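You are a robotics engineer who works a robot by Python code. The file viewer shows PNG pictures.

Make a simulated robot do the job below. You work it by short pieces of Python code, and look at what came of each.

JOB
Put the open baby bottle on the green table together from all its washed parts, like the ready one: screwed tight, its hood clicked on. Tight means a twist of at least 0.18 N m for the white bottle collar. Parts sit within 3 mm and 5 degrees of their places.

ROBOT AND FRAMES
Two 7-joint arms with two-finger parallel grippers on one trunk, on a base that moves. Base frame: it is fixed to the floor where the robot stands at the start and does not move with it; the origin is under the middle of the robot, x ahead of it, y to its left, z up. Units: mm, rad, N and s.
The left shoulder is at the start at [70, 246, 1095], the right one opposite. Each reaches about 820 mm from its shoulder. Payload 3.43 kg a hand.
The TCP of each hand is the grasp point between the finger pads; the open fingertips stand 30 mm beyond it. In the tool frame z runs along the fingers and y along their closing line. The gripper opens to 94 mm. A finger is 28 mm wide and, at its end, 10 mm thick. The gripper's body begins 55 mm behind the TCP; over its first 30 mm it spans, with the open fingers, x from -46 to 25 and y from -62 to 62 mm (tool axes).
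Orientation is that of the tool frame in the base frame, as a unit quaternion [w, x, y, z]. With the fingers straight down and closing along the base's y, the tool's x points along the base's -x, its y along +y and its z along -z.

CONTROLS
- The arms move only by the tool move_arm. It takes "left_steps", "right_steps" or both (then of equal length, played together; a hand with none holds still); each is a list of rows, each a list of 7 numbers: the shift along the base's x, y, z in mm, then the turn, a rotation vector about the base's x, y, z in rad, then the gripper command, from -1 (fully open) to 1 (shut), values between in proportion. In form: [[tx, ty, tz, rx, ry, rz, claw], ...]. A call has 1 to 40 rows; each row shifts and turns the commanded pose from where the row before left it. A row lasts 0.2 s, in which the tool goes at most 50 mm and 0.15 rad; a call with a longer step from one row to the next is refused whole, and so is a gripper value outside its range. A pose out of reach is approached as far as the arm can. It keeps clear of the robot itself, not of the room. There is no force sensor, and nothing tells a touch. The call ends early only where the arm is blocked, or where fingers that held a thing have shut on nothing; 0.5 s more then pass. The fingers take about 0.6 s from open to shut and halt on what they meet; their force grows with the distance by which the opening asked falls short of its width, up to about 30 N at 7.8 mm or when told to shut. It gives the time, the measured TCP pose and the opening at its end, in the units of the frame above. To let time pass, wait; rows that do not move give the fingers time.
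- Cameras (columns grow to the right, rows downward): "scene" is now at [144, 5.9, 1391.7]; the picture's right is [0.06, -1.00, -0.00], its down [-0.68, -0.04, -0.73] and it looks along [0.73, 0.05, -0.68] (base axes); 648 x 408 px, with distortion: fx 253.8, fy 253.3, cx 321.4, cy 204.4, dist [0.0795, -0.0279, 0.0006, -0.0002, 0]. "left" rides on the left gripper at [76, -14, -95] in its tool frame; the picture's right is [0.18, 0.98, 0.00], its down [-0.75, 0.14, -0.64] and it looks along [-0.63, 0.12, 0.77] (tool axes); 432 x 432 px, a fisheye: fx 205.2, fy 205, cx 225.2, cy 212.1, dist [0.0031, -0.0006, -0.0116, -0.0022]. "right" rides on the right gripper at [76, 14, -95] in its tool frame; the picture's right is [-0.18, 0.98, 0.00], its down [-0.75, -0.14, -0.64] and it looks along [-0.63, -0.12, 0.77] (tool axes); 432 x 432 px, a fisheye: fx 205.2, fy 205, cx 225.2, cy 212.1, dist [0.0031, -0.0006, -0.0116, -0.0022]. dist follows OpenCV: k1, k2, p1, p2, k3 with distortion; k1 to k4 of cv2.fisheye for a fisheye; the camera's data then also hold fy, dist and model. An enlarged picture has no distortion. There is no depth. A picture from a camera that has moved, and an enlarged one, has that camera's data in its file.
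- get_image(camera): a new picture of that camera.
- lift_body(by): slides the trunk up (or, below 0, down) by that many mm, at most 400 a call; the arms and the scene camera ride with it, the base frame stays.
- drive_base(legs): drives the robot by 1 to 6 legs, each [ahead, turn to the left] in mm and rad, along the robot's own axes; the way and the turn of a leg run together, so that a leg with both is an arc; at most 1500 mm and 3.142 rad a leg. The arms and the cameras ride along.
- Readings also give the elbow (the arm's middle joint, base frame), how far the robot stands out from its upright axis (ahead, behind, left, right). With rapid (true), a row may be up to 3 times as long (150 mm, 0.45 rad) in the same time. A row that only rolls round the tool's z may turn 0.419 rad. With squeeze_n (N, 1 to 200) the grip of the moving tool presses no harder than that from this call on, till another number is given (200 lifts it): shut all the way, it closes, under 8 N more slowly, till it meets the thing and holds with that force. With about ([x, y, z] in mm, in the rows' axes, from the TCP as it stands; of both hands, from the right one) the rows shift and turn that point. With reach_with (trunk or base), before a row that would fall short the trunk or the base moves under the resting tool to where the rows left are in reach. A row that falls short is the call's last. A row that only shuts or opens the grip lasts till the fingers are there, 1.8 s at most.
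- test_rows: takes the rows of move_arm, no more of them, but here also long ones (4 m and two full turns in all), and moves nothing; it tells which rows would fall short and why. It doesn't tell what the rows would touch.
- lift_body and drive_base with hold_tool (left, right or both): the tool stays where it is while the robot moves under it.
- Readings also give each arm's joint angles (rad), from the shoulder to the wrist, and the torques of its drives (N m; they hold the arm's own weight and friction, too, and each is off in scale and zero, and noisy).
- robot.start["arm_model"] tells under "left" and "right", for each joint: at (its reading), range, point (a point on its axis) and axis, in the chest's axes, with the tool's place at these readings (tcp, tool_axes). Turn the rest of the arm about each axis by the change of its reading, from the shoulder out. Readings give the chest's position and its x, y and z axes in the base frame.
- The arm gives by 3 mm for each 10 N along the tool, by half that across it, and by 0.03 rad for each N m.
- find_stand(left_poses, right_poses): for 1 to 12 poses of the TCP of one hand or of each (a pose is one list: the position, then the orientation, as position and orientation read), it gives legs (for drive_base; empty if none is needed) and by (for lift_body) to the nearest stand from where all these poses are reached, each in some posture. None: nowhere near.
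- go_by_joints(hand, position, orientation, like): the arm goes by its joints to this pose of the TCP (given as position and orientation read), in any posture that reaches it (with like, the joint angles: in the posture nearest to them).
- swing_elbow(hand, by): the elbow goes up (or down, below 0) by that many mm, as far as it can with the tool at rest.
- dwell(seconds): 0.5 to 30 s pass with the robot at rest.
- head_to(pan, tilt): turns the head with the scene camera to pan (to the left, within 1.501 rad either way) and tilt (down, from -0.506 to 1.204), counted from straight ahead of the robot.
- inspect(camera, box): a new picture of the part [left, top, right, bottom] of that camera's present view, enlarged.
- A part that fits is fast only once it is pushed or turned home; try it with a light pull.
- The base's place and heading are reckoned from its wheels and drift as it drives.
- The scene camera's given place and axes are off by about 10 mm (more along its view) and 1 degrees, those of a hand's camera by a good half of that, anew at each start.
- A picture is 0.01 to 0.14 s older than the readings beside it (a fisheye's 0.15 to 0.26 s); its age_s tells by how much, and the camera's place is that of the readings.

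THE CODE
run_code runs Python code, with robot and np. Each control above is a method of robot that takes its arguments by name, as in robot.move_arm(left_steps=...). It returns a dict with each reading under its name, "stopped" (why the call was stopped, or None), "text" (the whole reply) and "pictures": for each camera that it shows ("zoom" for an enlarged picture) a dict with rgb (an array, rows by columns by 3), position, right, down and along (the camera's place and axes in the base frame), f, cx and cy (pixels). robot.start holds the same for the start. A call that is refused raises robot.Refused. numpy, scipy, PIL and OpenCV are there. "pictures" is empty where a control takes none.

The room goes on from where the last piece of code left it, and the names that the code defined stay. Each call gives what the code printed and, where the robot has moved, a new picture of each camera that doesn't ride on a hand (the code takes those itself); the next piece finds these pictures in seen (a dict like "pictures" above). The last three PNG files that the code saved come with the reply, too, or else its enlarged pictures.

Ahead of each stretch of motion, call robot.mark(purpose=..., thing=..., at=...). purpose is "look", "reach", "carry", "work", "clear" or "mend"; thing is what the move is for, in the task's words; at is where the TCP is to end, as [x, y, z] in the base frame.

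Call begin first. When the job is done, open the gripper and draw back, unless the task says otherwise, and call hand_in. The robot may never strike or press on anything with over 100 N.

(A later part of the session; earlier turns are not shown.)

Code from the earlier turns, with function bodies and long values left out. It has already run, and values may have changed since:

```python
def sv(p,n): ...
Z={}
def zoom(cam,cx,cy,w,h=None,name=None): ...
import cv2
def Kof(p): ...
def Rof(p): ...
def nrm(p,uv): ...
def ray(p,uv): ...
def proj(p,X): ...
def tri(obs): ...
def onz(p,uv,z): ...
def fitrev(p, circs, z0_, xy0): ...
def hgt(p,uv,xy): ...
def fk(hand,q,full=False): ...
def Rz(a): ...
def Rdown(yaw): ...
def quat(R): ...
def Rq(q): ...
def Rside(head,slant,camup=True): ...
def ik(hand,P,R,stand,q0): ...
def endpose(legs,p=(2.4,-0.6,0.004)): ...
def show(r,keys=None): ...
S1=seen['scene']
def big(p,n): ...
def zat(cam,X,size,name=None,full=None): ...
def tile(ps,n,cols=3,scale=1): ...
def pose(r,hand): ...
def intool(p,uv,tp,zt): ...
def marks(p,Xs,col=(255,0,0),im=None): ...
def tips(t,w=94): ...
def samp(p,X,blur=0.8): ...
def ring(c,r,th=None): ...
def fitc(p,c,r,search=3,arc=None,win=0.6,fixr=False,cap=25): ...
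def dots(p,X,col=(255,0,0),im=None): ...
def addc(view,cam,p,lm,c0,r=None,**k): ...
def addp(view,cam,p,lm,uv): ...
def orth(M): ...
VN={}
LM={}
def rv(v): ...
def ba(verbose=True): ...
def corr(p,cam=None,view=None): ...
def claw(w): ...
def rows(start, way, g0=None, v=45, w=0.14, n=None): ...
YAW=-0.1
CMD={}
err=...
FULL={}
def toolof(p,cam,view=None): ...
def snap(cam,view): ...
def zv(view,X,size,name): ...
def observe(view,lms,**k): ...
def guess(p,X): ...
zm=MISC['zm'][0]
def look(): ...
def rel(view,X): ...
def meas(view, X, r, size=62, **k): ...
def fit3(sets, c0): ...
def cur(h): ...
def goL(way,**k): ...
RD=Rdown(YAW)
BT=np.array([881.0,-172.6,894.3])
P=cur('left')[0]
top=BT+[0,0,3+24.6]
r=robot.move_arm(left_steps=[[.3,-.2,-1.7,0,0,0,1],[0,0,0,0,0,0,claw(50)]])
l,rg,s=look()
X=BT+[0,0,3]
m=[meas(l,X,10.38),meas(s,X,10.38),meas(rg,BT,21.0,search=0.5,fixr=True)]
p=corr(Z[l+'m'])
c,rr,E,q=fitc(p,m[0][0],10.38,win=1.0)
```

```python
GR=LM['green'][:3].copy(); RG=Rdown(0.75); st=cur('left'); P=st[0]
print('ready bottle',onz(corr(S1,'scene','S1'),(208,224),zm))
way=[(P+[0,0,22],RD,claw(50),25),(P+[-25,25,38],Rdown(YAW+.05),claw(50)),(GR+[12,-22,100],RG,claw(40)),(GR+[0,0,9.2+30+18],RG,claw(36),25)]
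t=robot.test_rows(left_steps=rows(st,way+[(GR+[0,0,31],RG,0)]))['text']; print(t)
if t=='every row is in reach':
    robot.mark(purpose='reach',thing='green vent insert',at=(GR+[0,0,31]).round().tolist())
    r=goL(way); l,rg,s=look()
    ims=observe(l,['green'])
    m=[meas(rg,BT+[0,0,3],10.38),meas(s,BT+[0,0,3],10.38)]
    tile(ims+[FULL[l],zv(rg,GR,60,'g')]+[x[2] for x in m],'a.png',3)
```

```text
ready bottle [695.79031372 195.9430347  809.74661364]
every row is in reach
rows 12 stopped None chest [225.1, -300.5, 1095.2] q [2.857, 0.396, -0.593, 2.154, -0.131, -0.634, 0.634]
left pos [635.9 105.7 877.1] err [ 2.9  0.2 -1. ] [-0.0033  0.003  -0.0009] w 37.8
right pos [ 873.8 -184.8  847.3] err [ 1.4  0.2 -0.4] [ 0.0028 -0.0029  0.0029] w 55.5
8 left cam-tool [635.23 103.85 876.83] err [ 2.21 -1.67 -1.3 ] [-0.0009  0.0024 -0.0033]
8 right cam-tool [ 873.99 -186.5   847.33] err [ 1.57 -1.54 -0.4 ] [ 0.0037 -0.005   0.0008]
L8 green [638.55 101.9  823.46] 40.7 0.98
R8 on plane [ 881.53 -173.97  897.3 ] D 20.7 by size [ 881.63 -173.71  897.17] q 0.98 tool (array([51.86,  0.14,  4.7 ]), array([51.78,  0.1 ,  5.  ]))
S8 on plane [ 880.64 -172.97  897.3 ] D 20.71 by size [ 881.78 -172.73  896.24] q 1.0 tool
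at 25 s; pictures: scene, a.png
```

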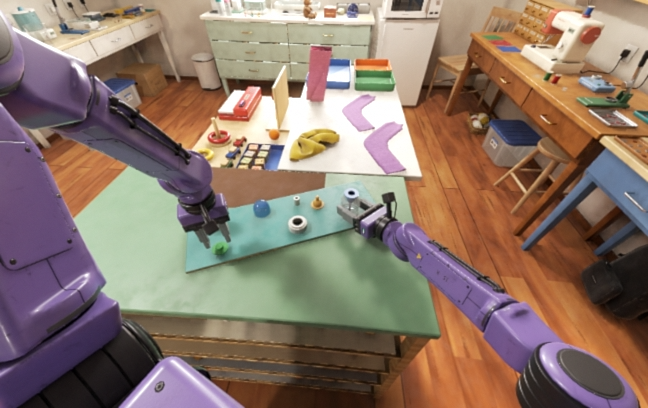

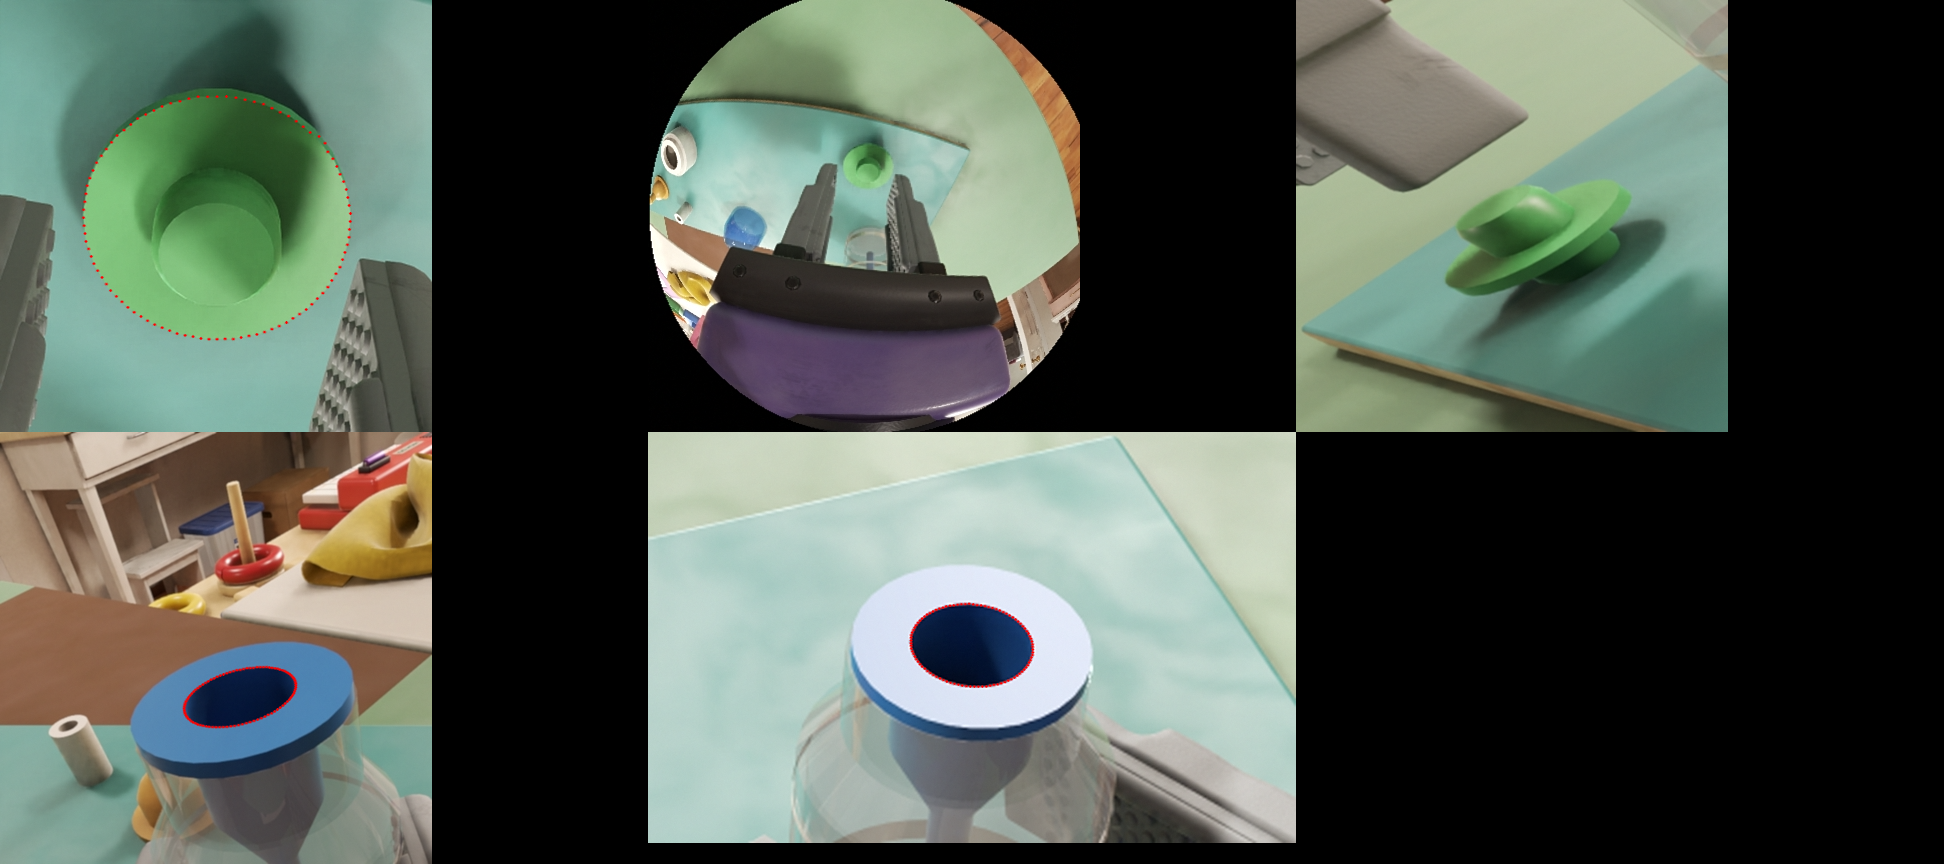

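```python
def virt(p,X,size,N=600,grid=None):
    # view looking straight at X, upright; size mm across
    X=np.array(X,float); a=X-p['position']; a/=np.linalg.norm(a); rt=np.cross(a,[0,0,1]); rt/=np.linalg.norm(rt); dn=np.cross(a,rt)
    d=np.linalg.norm(X-p['position']); g=(np.arange(N)-(N-1)/2)*size/N
    W=X+g[None,:,None]*rt+g[:,None,None]*dn; uv=proj(p,W.reshape(-1,3)).reshape(N,N,2).astype(np.float32)
    return dict(rgb=cv2.remap(p['rgb'],uv[...,0],uv[...,1],cv2.INTER_CUBIC),position=p['position'],right=rt,down=dn,along=a,f=d*N/size,cx=(N-1)/2,cy=(N-1)/2)
ims=observe(l,['collar'],cap=10); ba(); GR=LM['green'][:3].copy(); print(rel(l,GR),VN[l].round(2))
v1=virt(corr(zv(rg,GR,42,'g')),GR,50); v2=virt(corr(zv(s,GR,42,'g')),GR,50); v3=virt(corr(zv(l,GR,42,'g'),view=l),GR,50)
X=np.r_[ring(GR+[0,0,9],8.4),ring(GR,10),ring(GR-[0,0,11.6],8.4),ring(GR,20.4)]
tile([v1,v2,v3]+[dots(v,X) for v in (v1,v2,v3)],'a.png'); tile(ims,'b.png')
```

```text
L8 collar [782.35 -53.76 836.45] 29.81 0.69
  fres S0 L0 -1 1 [0.02 1.89 0.3 ]
scene [  3.61   4.11   5.31   6.93 -14.96 -22.17] +- [1.  0.9 0.6 1.5 1.7 1.2]
left [ 5.56 -1.96  1.31  1.91  8.13 -4.36] +- [0.2 0.3 0.4 1.7 1.3 1.1]
right [ 0.81  0.1  -3.49 -0.81 -1.86 -1.49] +- [0.3 0.4 0.5 1.8 1.3 1.3]
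vent [864.1   -6.94 878.06  10.39] +- [0.3 0.3 0.4 0. ]
collar [779.38 -49.49 833.01  15.03] +- [0.3 0.3 0.4 0. ]
teat [883.62 -68.73 812.14  20.52] +- [0.4 0.3 0.5 0.1]
bottle [ 880.84 -172.3   894.32   21.02] +- [0.3 0.3 0.4 0. ]
green [632.88 105.4  820.92  20.4 ] +- [0.3 0.4 0.6 0.1]
mA [549.59 146.61 809.19   1.  ] +- [0.7 0.7 0.6 1. ]
mB [695.12 266.28 809.27   1.  ] +- [1.  0.8 0.6 1. ]
mC [1049.32 -163.48  809.29    1.  ] +- [1.7 1.  0.6 1. ]
mD [ 904.29 -282.37  809.26    1.  ] +- [0.9 0.7 0.6 1. ]
drift [-4.24 -0.45 -1.13] +- [0.7 1.4 1.9]
fing [13.65  0.82 29.73] +- [0.1 0.2 0.3]
zm [809.3] +- [0.5]
cost 38.4 n 191
[ 0.76  2.73 56.14] [ 0.14  0.11  0.21 -0.2  -0.79  0.95]
at 25 s; pictures: a.png, b.png
```

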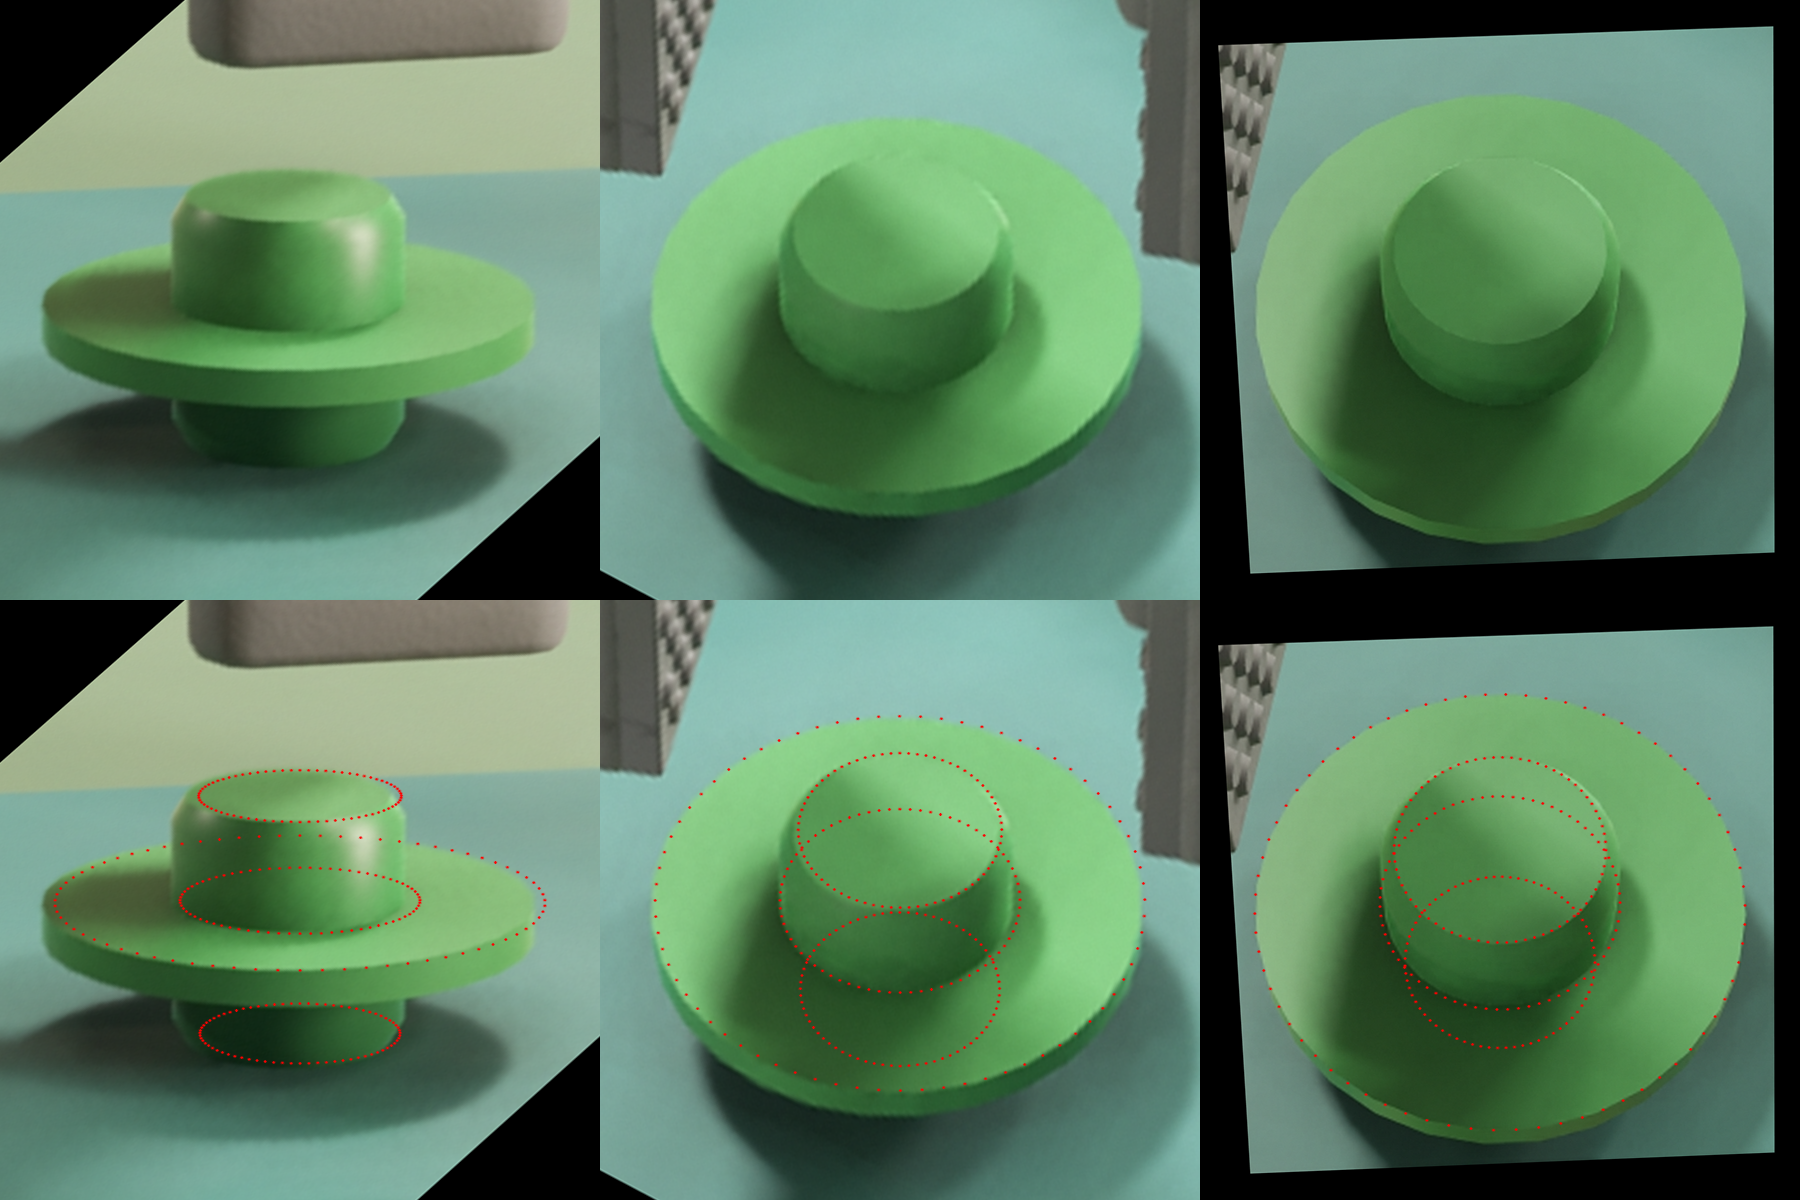

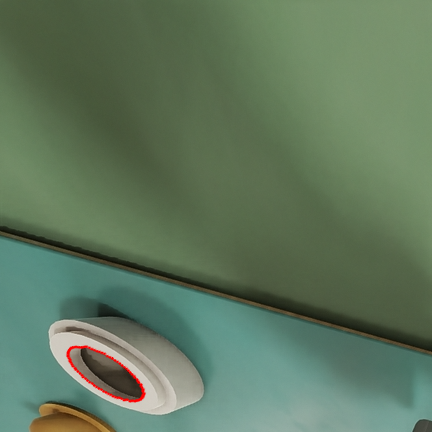

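```python
d=RG@(rel(l,GR)-[0,0,31.0])
r=robot.move_arm(left_steps=[[d[0],d[1],d[2]*.55,0,0,0,claw(32)],[0,0,d[2]*.3,0,0,0,claw(32)],[0,0,d[2]*.15,0,0,0,claw(32)]]); CMD['left']=(GR+[0,0,31],RG); err(r)
l,rg,s=look()
m=[meas(l,GR,20.4)]
tile([m[0][2],virt(corr(zv(rg,GR,60,'g')),GR,70,432),virt(corr(zv(s,GR,60,'g')),GR,70,432)],'a.png')
```

```text
left pos [633.5 107.1 853.2] err [0.6 1.7 1.3] [-0.0015  0.0037 -0.0009] w 33.7
right pos [ 873.7 -185.   847.3] err [ 1.3 -0.  -0.4] [ 0.0015 -0.0037  0.0018] w 55.5
9 left cam-tool [632.9  106.34 853.04] err [0.02 0.94 1.12] [ 0.0006  0.002  -0.0022]
9 right cam-tool [ 873.94 -186.65  847.33] err [ 1.52 -1.69 -0.4 ] [ 0.0024 -0.0047 -0.0002]
L9 on plane [632.37 104.98 820.92] D 40.29 by size [633.   105.71 819.34] q 0.75 tool (array([ 1.28, -0.7 , 32.12]), array([ 0.31, -0.59, 33.7 ]))
at 26 s; pictures: scene, a.png
```

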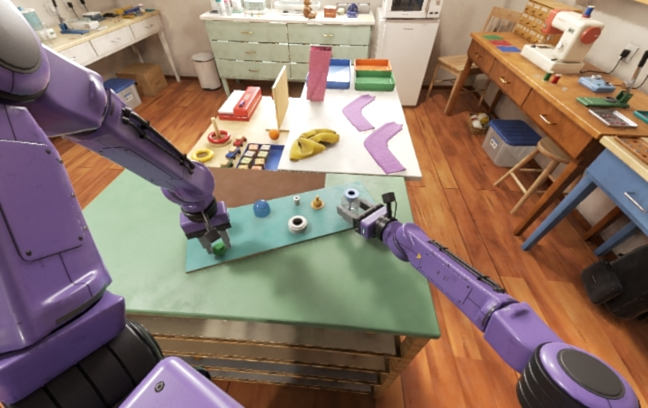

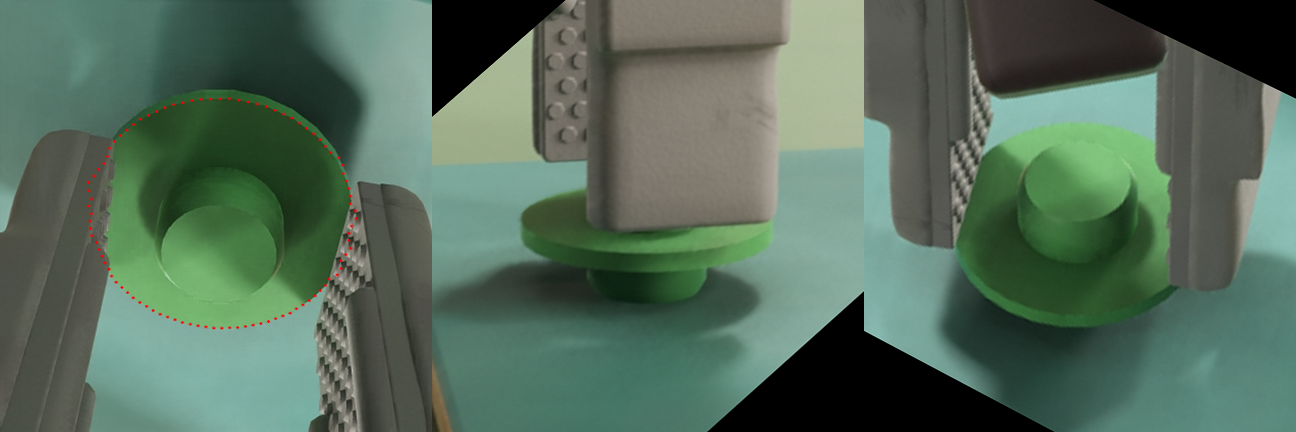

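```python
d=RG@[.3,-.6,3.0]
r=robot.move_arm(left_steps=[[*d,0,0,0,claw(28)],[0]*6+[1]],squeeze_n=15); err(r)
l,rg,s=look()
X=toolof(FULL[l],'left')[0]-[0,0,31]
m=[meas(l,X,20.4)]
tile([m[0][2],virt(corr(zv(rg,GR,60,'g')),GR,70,432),virt(corr(zv(s,GR,60,'g')),GR,70,432)],'a.png')
```

```text
left pos [632.6 105.2 850.9] err [-0.3 -0.2 -1. ] [-0.0015  0.0037 -0.0009] w 18.3
right pos [ 873.5 -184.9  847.3] err [ 1.1  0.1 -0.4] [ 0.0039 -0.0023  0.0016] w 55.5
10 left cam-tool [633.17 104.97 851.02] err [ 0.3  -0.43 -0.91] [ 0.0018 -0.     -0.0019]
10 right cam-tool [ 873.69 -186.58  847.37] err [ 1.27 -1.62 -0.36] [ 0.003  -0.0046  0.0004]
L10 on plane [634.28 105.8  820.02] D 41.25 by size [633.72 105.15 821.35] q 0.5 tool (array([-1.34, -0.19, 31.  ]), array([-0.49, -0.28, 29.67]))
at 27 s; pictures: scene, a.png
```

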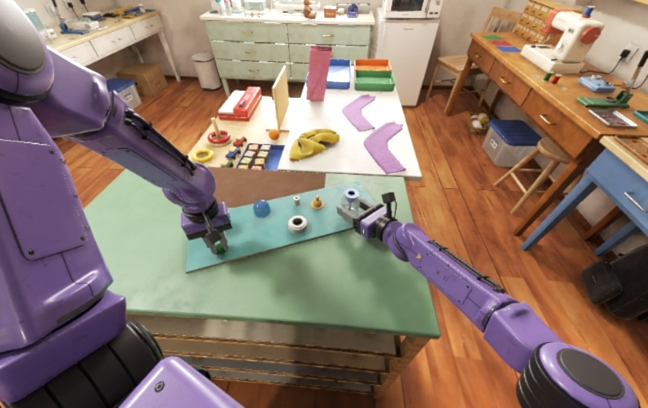

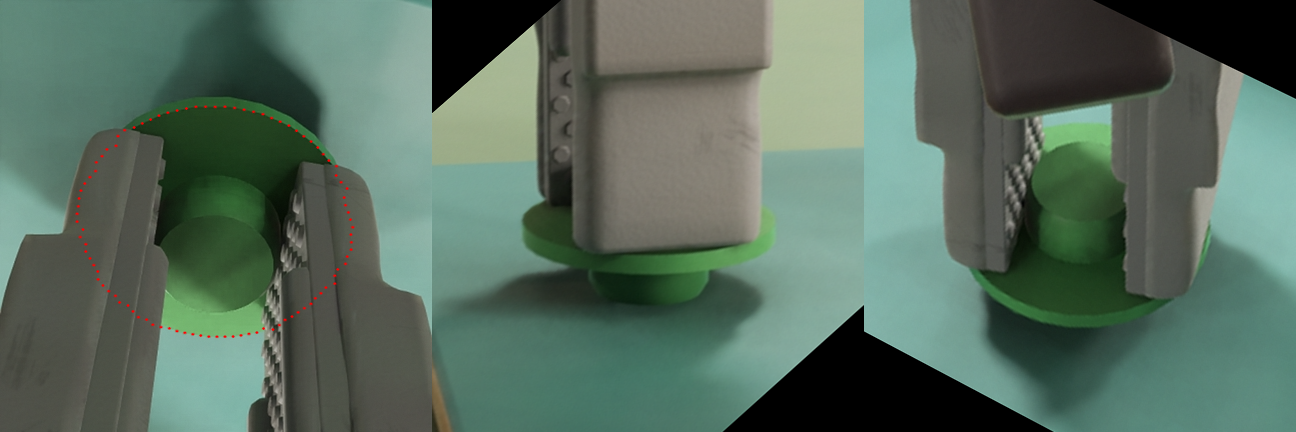

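```python
RD=Rdown(0.22); P=cur('left')[0]; BT=np.array([880.8,-172.9,894.3]); top=BT+[0,0,6+29.8]
robot.mark(purpose='carry',thing='green vent insert',at=top.round().tolist())
r=goL([(P+[0,-2,22],RG,1,25),(P+[18,-32,70],Rdown(.68),1),(top+[-22,25,35],RD,1),(top+[-2,2,26],RD,1),(top+[0,0,16],RD,1,25)])
l,rg,s=look()
X=toolof(FULL[l],'left')[0]-[0,0,29.8]
def views(X,size,vs,N=600): return [virt(corr(zv(v,X,size*.95,'v')),X,size,N) for v in vs]
VV=views(BT+[0,0,12],60,(l,rg,s))
M=np.r_[ring(X,20.4),ring(X-[0,0,12],8.4),ring(BT+[0,0,3],10.35),ring(BT+[0,0,3],20.4)]
tile(VV+[dots(v,M) for v in VV],'a.png')
```

```text
rows 12 stopped None chest [225.0, -300.4, 1095.2] q [2.244, 0.047, 0.12, 1.124, 0.241, -1.33, 0.848]
left pos [ 881.  -173.1  945. ] err [ 0.2 -0.2 -1.1] [-0.002  -0.0002  0.0024] w 17.8
right pos [ 873.7 -184.3  847.8] err [1.3 0.7 0.1] [ 0.0034 -0.0044 -0.0001] w 55.5
11 left cam-tool [ 880.48 -172.35  946.6 ] err [-0.32  0.55  0.5 ] [-0.0031  0.0015 -0.0008]
11 right cam-tool [ 874.23 -186.46  847.79] err [ 1.81 -1.5   0.06] [ 0.0005 -0.0048 -0.0013]
at 30 s; pictures: scene, a.png
```

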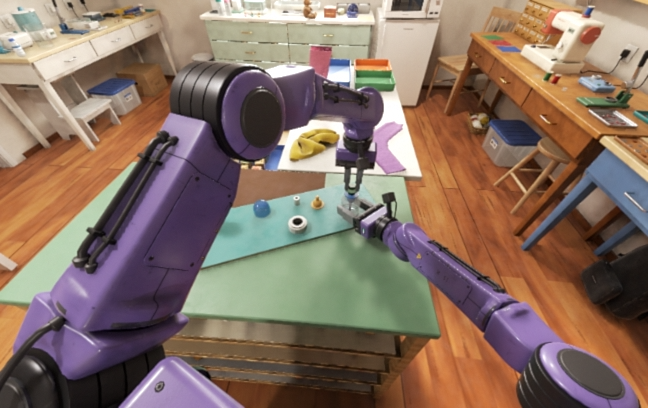

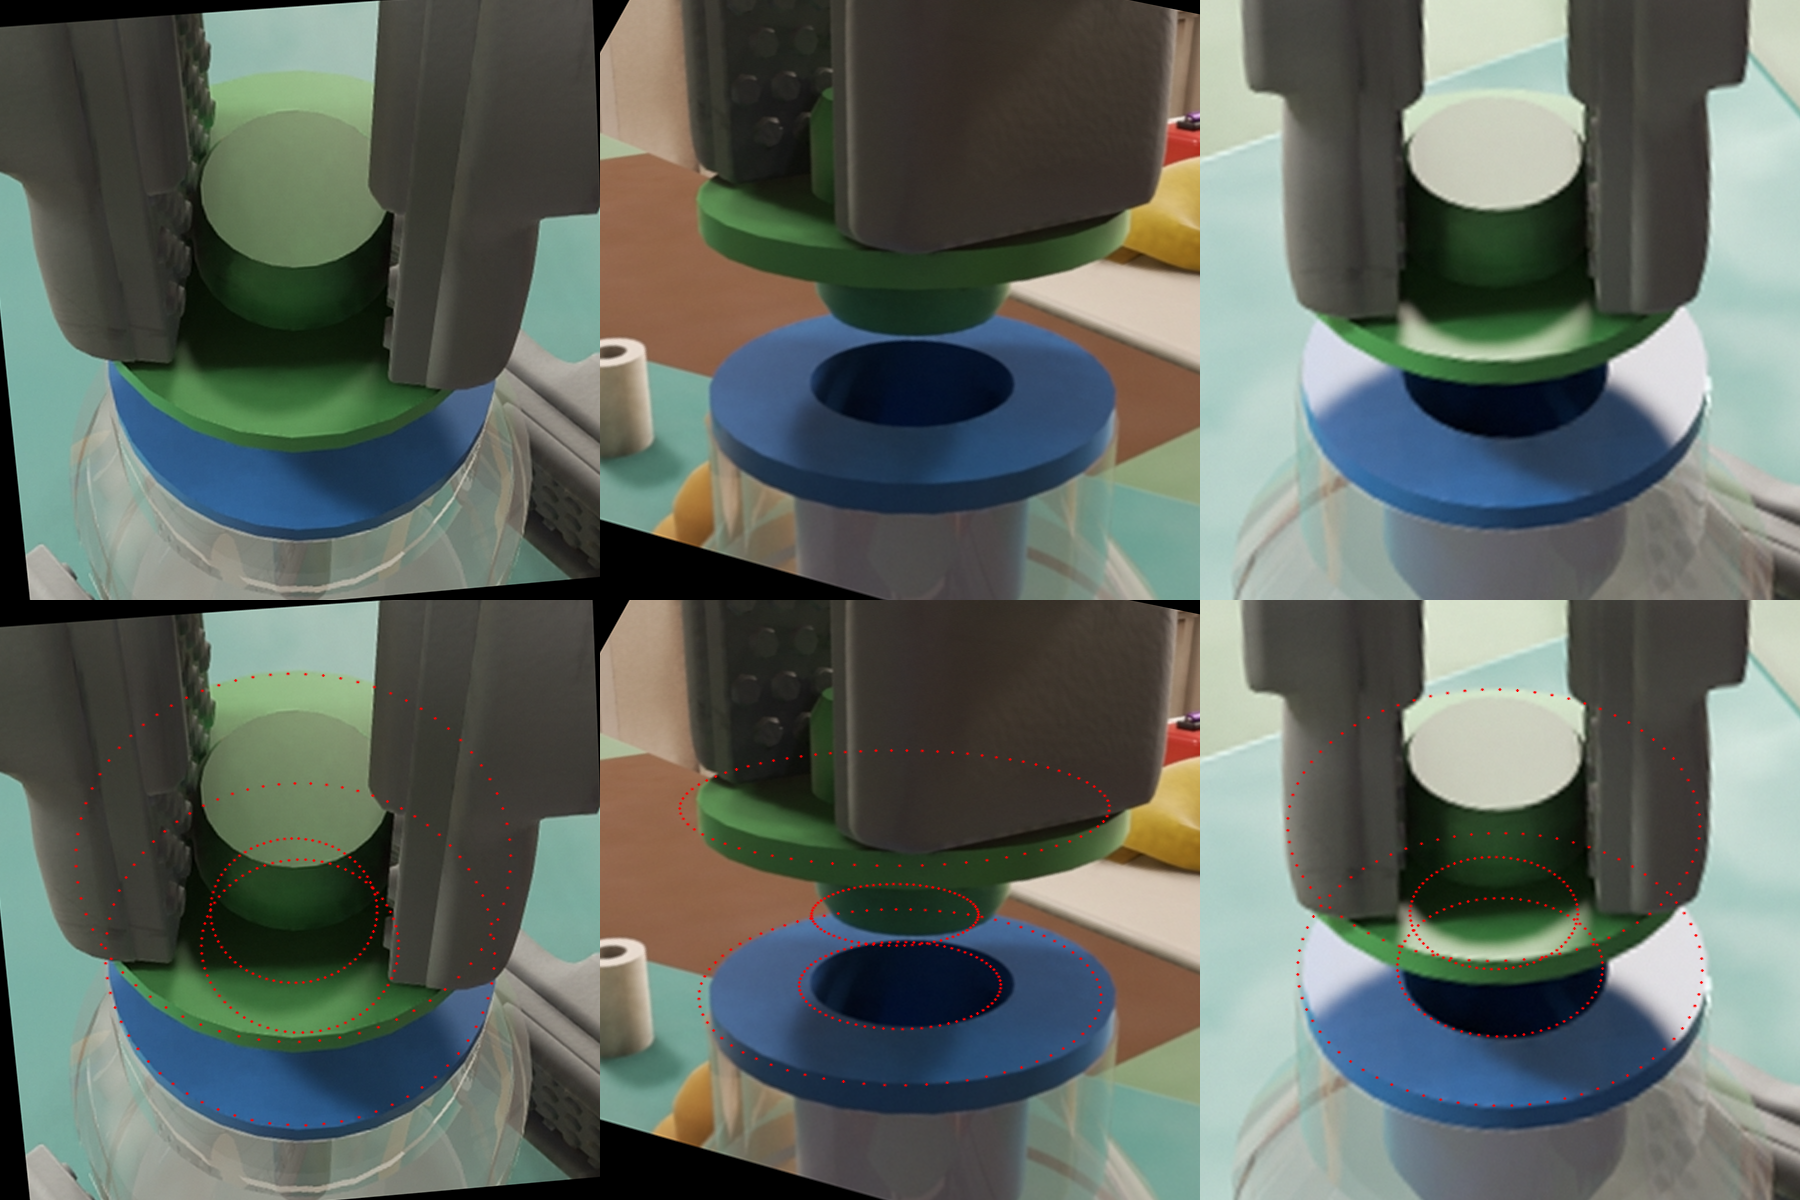

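```python
r=robot.move_arm(left_steps=[[-1.3,-1.4,-4,0,0,0,1],[0,0,-3,0,0,0,1]]); err(r)
l,rg,s=look(); tile(views(BT+[0,0,8],60,(l,rg,s)),'a.png'); print(r['left_joint torques'])
```

```text
left pos [ 879.7 -173.7  939.6] err [-1.1 -0.8 -6.5] [-0.002  -0.0002  0.0044] w 17.8
right pos [ 873.7 -184.2  847.8] err [1.3 0.8 0.1] [ 0.0034 -0.0044 -0.0001] w 55.5
12 left cam-tool [ 880.08 -174.06  940.  ] err [-0.72 -1.16 -6.1 ] [-0.0013 -0.0006  0.0023]
12 right cam-tool [ 874.21 -186.37  847.77] err [ 1.79 -1.41  0.04] [ 0.0003 -0.0047 -0.0012]
[23.58, 1.07, -0.64, -7.75, 0.15, 0.12, -0.38]
at 30 s; pictures: scene, a.png
```

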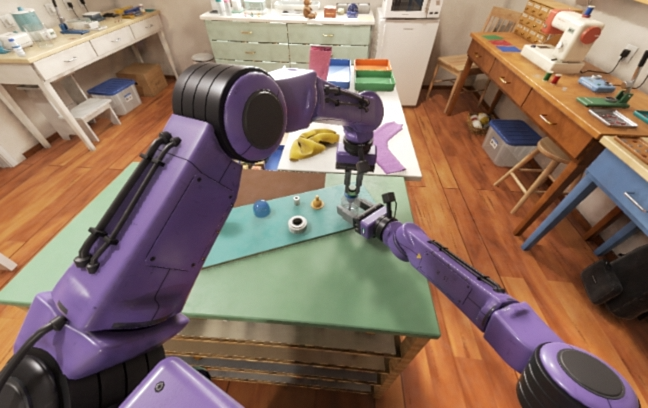

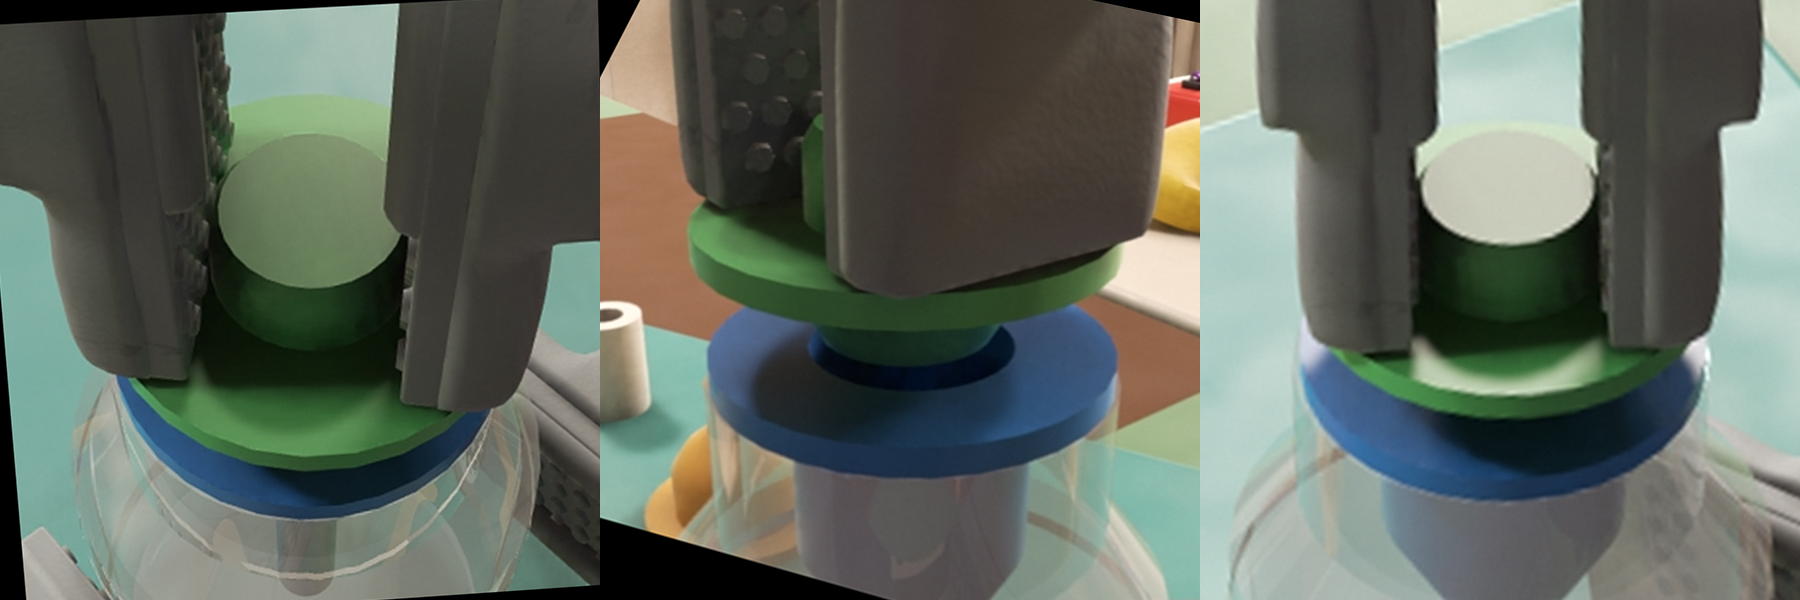

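```python
r=robot.move_arm(left_steps=[[.8,.4,-3,0,0,0,1],[0,0,-4,0,0,0,1],[0,0,-4,0,0,0,1]]); err(r)
l,rg,s=look(); tile(views(BT+[0,0,8],60,(l,rg,s)),'a.png'); print(r['left_joint torques'])
```

```text
left pos [ 879.3 -171.6  930.3] err [ -1.5   1.3 -15.8] [0.     0.     0.0044] w 17.8
right pos [ 873.7 -184.2  847.7] err [ 1.3  0.8 -0. ] [ 0.0028 -0.0065 -0.0019] w 55.5
13 left cam-tool [ 878.28 -172.63  929.36] err [ -2.52   0.27 -16.74] [-0.0001  0.0005  0.0025]
13 right cam-tool [ 874.19 -186.29  847.78] err [ 1.77 -1.33  0.05] [ 0.0001 -0.0056 -0.001 ]
[20.26, 0.99, -1.28, -6.42, 0.17, 0.23, -0.34]
at 31 s; pictures: scene, a.png
```

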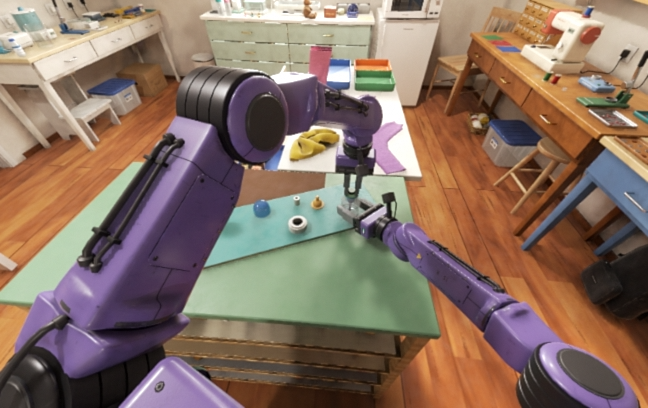

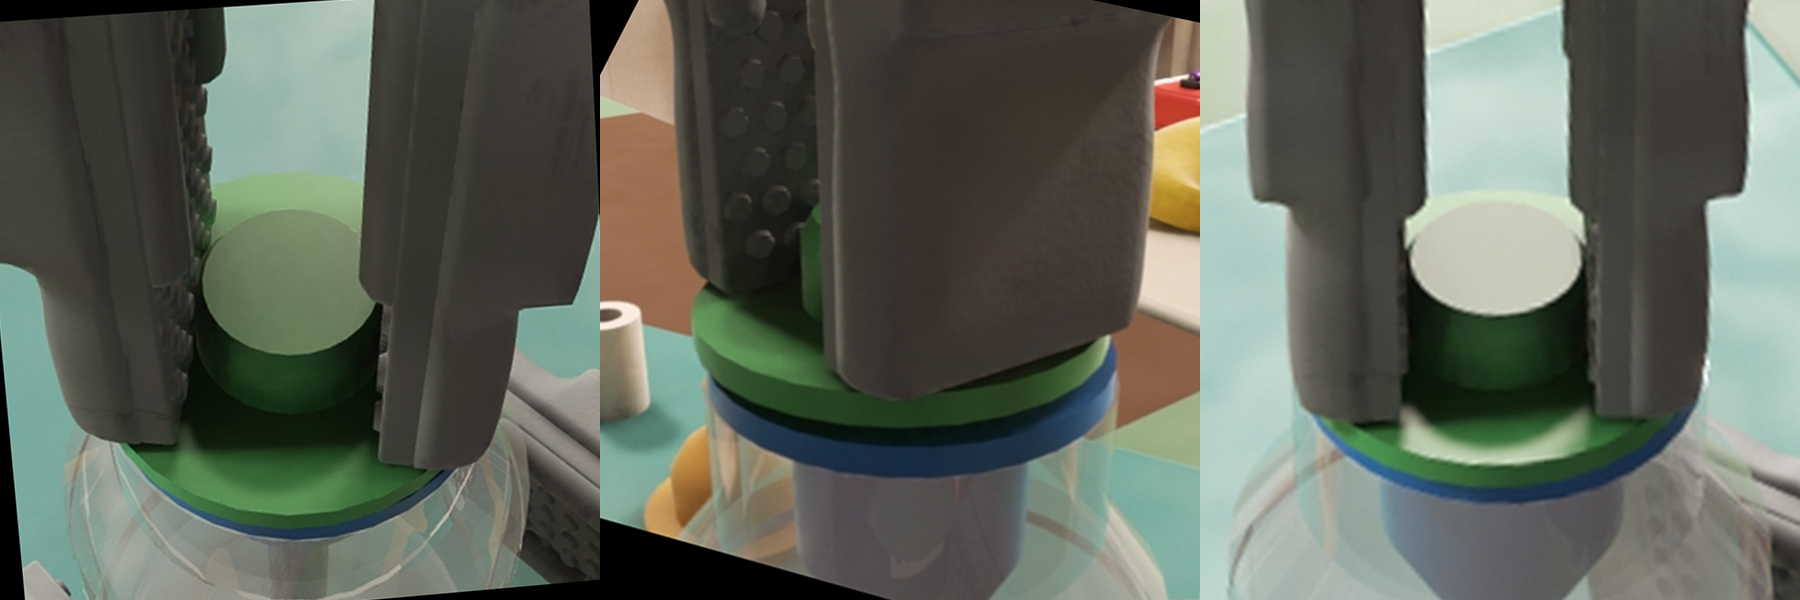

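```python
robot.mark(purpose='work',thing='green vent insert',at=top.round().tolist())
r=robot.move_arm(left_steps=[[.6,-.9,-2,0,0,0,1],[0,0,-2.5,0,0,0,1]]); err(r)
l,rg,s=look(); tile(views(BT+[0,0,8],60,(l,rg,s)),'a.png'); print(r['left_joint torques'])
```

```text
left pos [ 879.4 -171.8  930.3] err [ -1.4   1.1 -15.8] [ 0.0002 -0.002   0.0044] w 17.9
right pos [ 873.6 -184.2  847.6] err [ 1.2  0.8 -0.1] [ 0.0025 -0.0035 -0.0034] w 55.5
14 left cam-tool [ 878.47 -172.94  929.34] err [ -2.33  -0.04 -16.76] [ 0.0011 -0.0014  0.002 ]
14 right cam-tool [ 874.11 -186.41  847.65] err [ 1.69 -1.45 -0.08] [ 0.0012 -0.0051 -0.002 ]
[15.67, 0.08, -0.95, -4.28, 0.33, 0.74, -0.29]
at 32 s; pictures: scene, a.png
```

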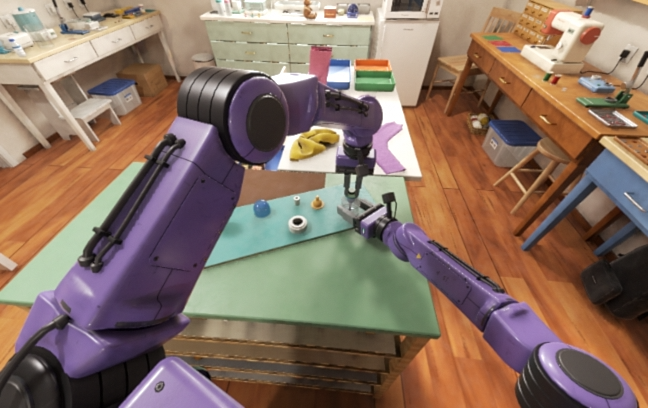

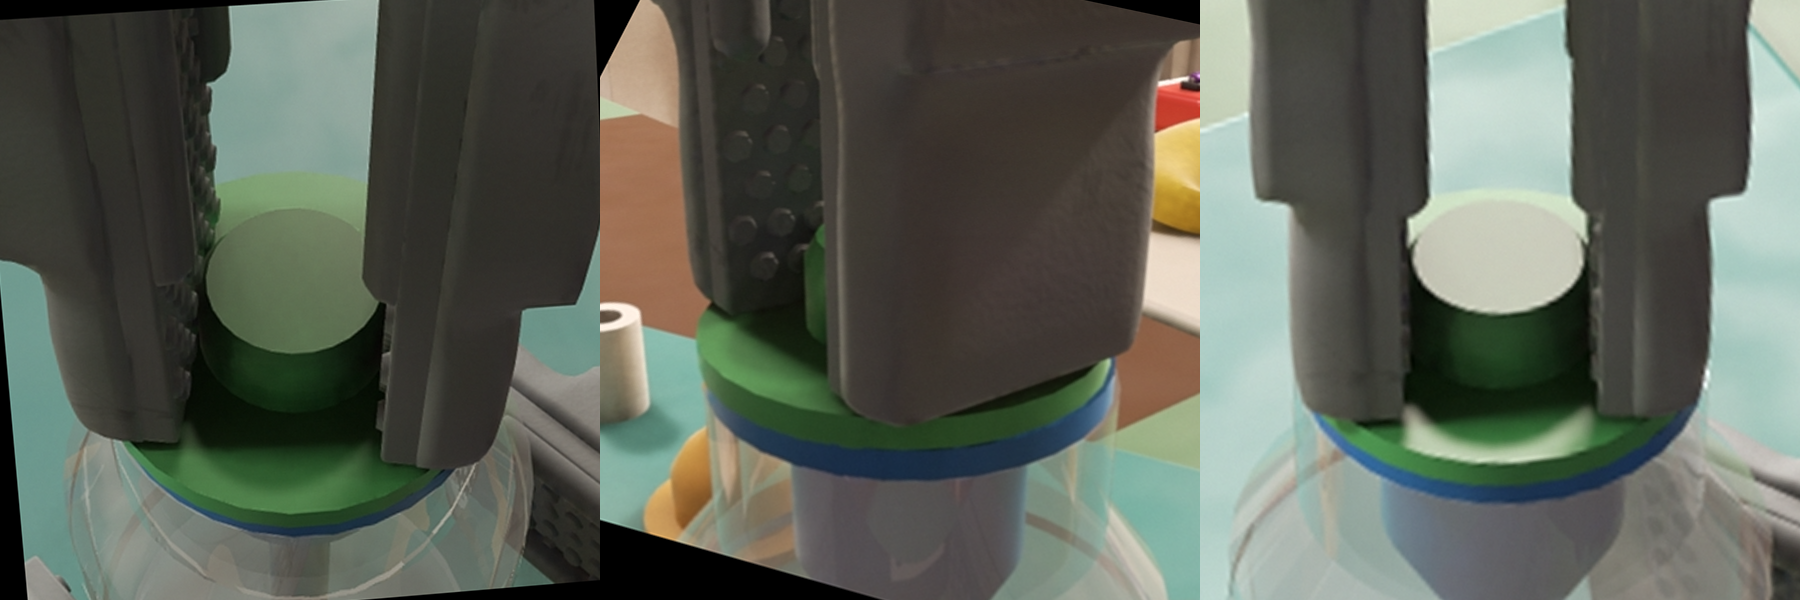

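```python
TE=LM['teat'][:3].copy()
def goL(way,pre=[],st=None,**k):
    st=st or cur('left'); ll=pre+rows(st,way); ll+=[[0.]*6+[ll[-1][6]]]
    r=robot.move_arm(left_steps=ll,**k); CMD['left']=(np.array(way[-1][0],float),way[-1][1]); print('rows',len(ll),'stopped',r['stopped'],'chest',r['chest position'],'q',r['left_joint angles'],'tq',r['left_joint torques']); err(r); return r
robot.mark(purpose='clear',thing='green vent insert',at=(top+[0,0,25]).round().tolist())
r=robot.move_arm(left_steps=[[0,0,3,0,0,0,claw(24)],[0,0,0,0,0,0,claw(34)]]); err(r)
P=cur('left')[0]
robot.mark(purpose='reach',thing='teat',at=(TE+[0,0,31]).round().tolist())
r=goL([(P+[0,0,20],RD,claw(44),25),(P+[0,25,30],RD,claw(44)),(TE+[0,-6,135],RD,claw(44)),(TE+[0,0,72],RD,claw(44),32)])
l,rg,s=look()
m=[meas(l,TE,20.5),meas(s,TE,20.5),meas(rg,BT+[0,0,6],20.4),meas(s,BT+[0,0,6],20.4)]
tile([x[2] for x in m],'a.png',2)
tile([virt(corr(Z['R2bottle']),TE+[0,0,15],50)]+views(TE+[0,0,15],50,(rg,s)),'b.png')
```

```text
left pos [ 880.6 -173.2  929.6] err [ -0.2  -0.3 -16.5] [ 0.0024 -0.0038  0.0004] w 33.2
right pos [ 873.4 -184.2  847.8] err [1.  0.8 0.1] [ 0.0031 -0.0013 -0.0016] w 55.5
rows 7 stopped None chest [223.2, -300.0, 1094.5] q [2.159, 0.23, 0.049, 1.162, 0.124, -1.175, 0.642] tq [23.07, -2.69, -0.15, -7.65, 0.22, -0.01, -0.29]
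left pos [885.3 -67.2 878.7] err [ 1.7  1.5 -5.4] [-0.0026  0.0057  0.0024] w 43.9
right pos [ 873.6 -183.8  847.9] err [1.2 1.2 0.2] [ 0.0047 -0.0037  0.001 ] w 55.5
15 left cam-tool [884.67 -69.42 877.27] err [ 1.04 -0.68 -6.87] [-0.0014  0.004   0.0016]
15 right cam-tool [ 874.09 -185.96  847.92] err [ 1.67 -1.    0.19] [ 0.0013 -0.0039 -0.0005]
L15 on plane [882.66 -70.37 812.14] D 40.52 by size [883.5  -70.08 810.29] q 0.88 tool (array([ 1.89, -0.46, 65.14]), array([ 1.  , -0.36, 66.99]))
S15 on plane [882.97 -68.67 812.14] D 40.91 by size [884.09 -68.21 810.92] q 0.76 tool 
R15 on plane [ 881.33 -172.49  900.3 ] D 41.42 by size [ 880.8  -173.84  900.95] q 0.71 tool (array([54.36, -0.59,  4.74]), array([54.71, -0.35,  3.2 ]))
S15 on plane [ 879.67 -173.09  900.3 ] D 40.87 by size [ 878.84 -173.26  901.07] q 0.96 tool
at 34 s; pictures: scene, a.png, b.png
```

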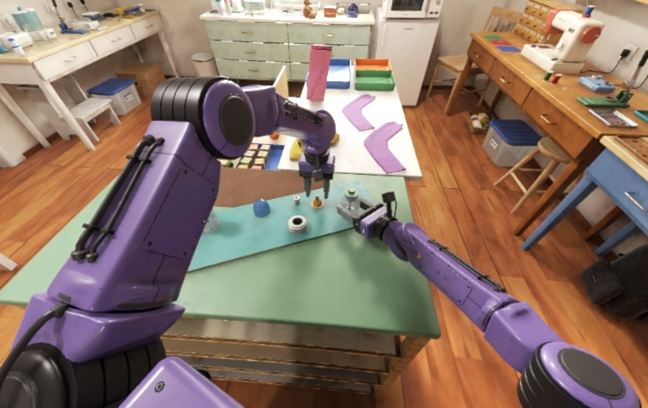

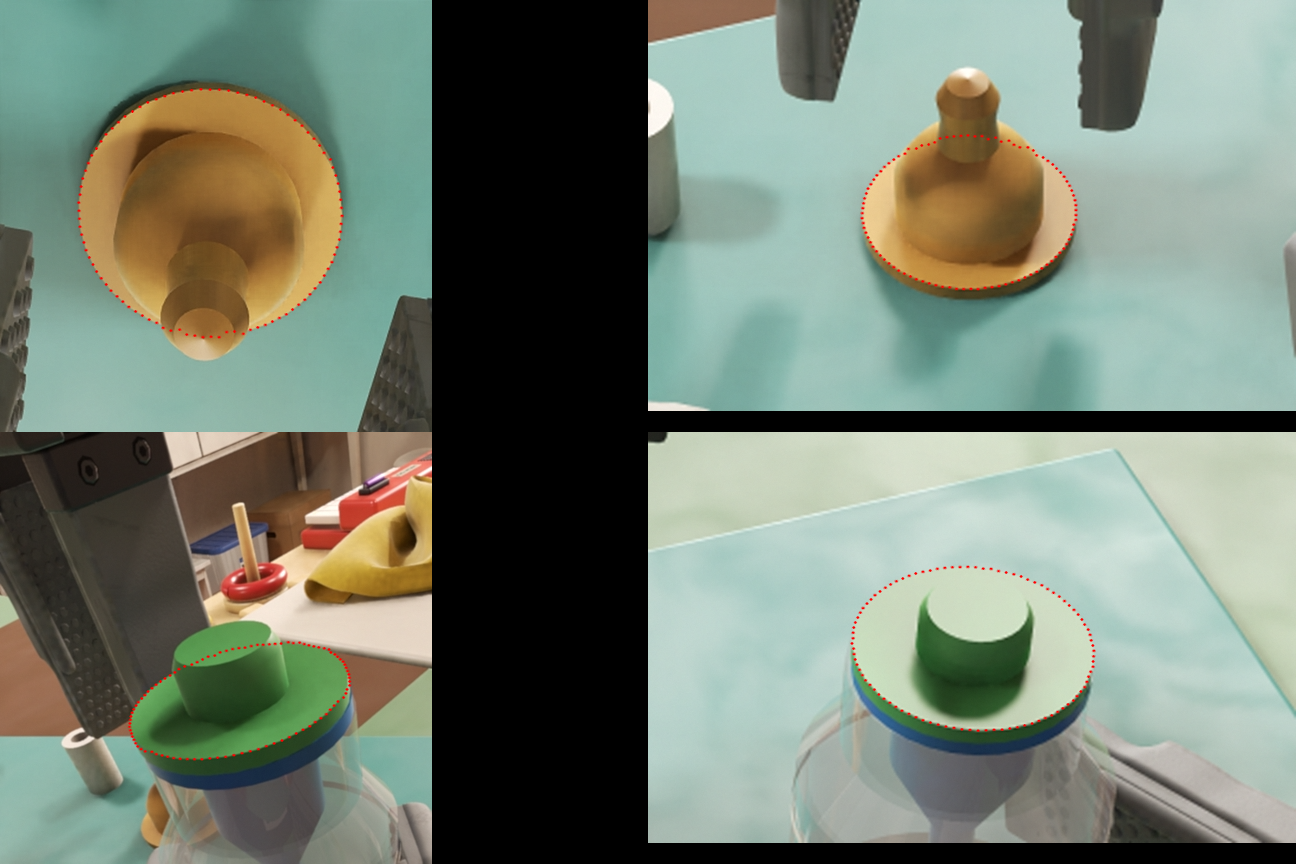

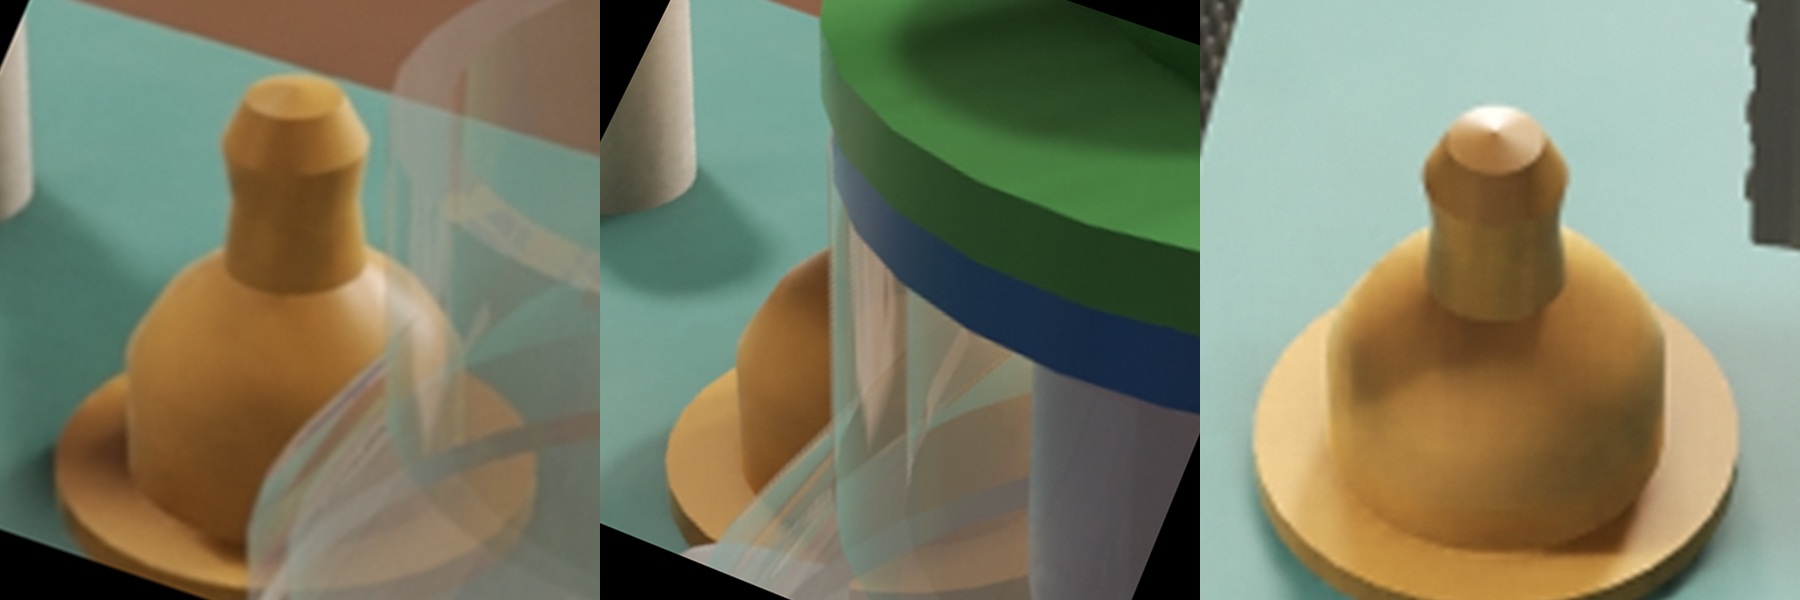

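```python
d=RD@[1.3,-.4,66-31.8]
r=robot.move_arm(left_steps=[[d[0],d[1],d[2]*.55,0,0,0,claw(40)],[0,0,d[2]*.3,0,0,0,claw(40)],[0,0,d[2]*.15,0,0,0,claw(40)],[0]*6+[claw(40)]]); CMD['left']=(TE+[0,0,31.5],RD); err(r)
l,rg,s=look()
m=[meas(l,TE,20.5),meas(s,TE,20.5)]
t=toolof(FULL[l],'left')
tile([m[0][2],marks(corr(Z[s+'m']),tips(t,r['left_gripper_width']+1.7)),FULL[rg]],'a.png')
```

```text
left pos [883.6 -68.3 846.1] err [-0.   0.4  2.5] [-0.0026  0.0057  0.0024] w 40.4
right pos [ 873.6 -183.9  847.9] err [1.2 1.1 0.2] [ 0.0047 -0.0037  0.001 ] w 55.5
16 left cam-tool [883.08 -69.28 847.23] err [-0.55 -0.55  3.58] [-0.0018  0.0045 -0.0002]
16 right cam-tool [ 874.08 -186.06  847.92] err [ 1.66 -1.1   0.19] [ 0.0013 -0.0038 -0.0005]
L16 on plane [883.27 -68.92 812.14] D 40.64 by size [883.92 -68.7  811.01] q 0.83 tool (array([-0.43,  0.33, 35.08]), array([-1.13,  0.41, 36.21]))
S16 on plane [883.03 -68.63 812.14] D 40.94 by size [883.85 -68.3  811.26] q 0.62 tool
at 35 s; pictures: scene, a.png
```

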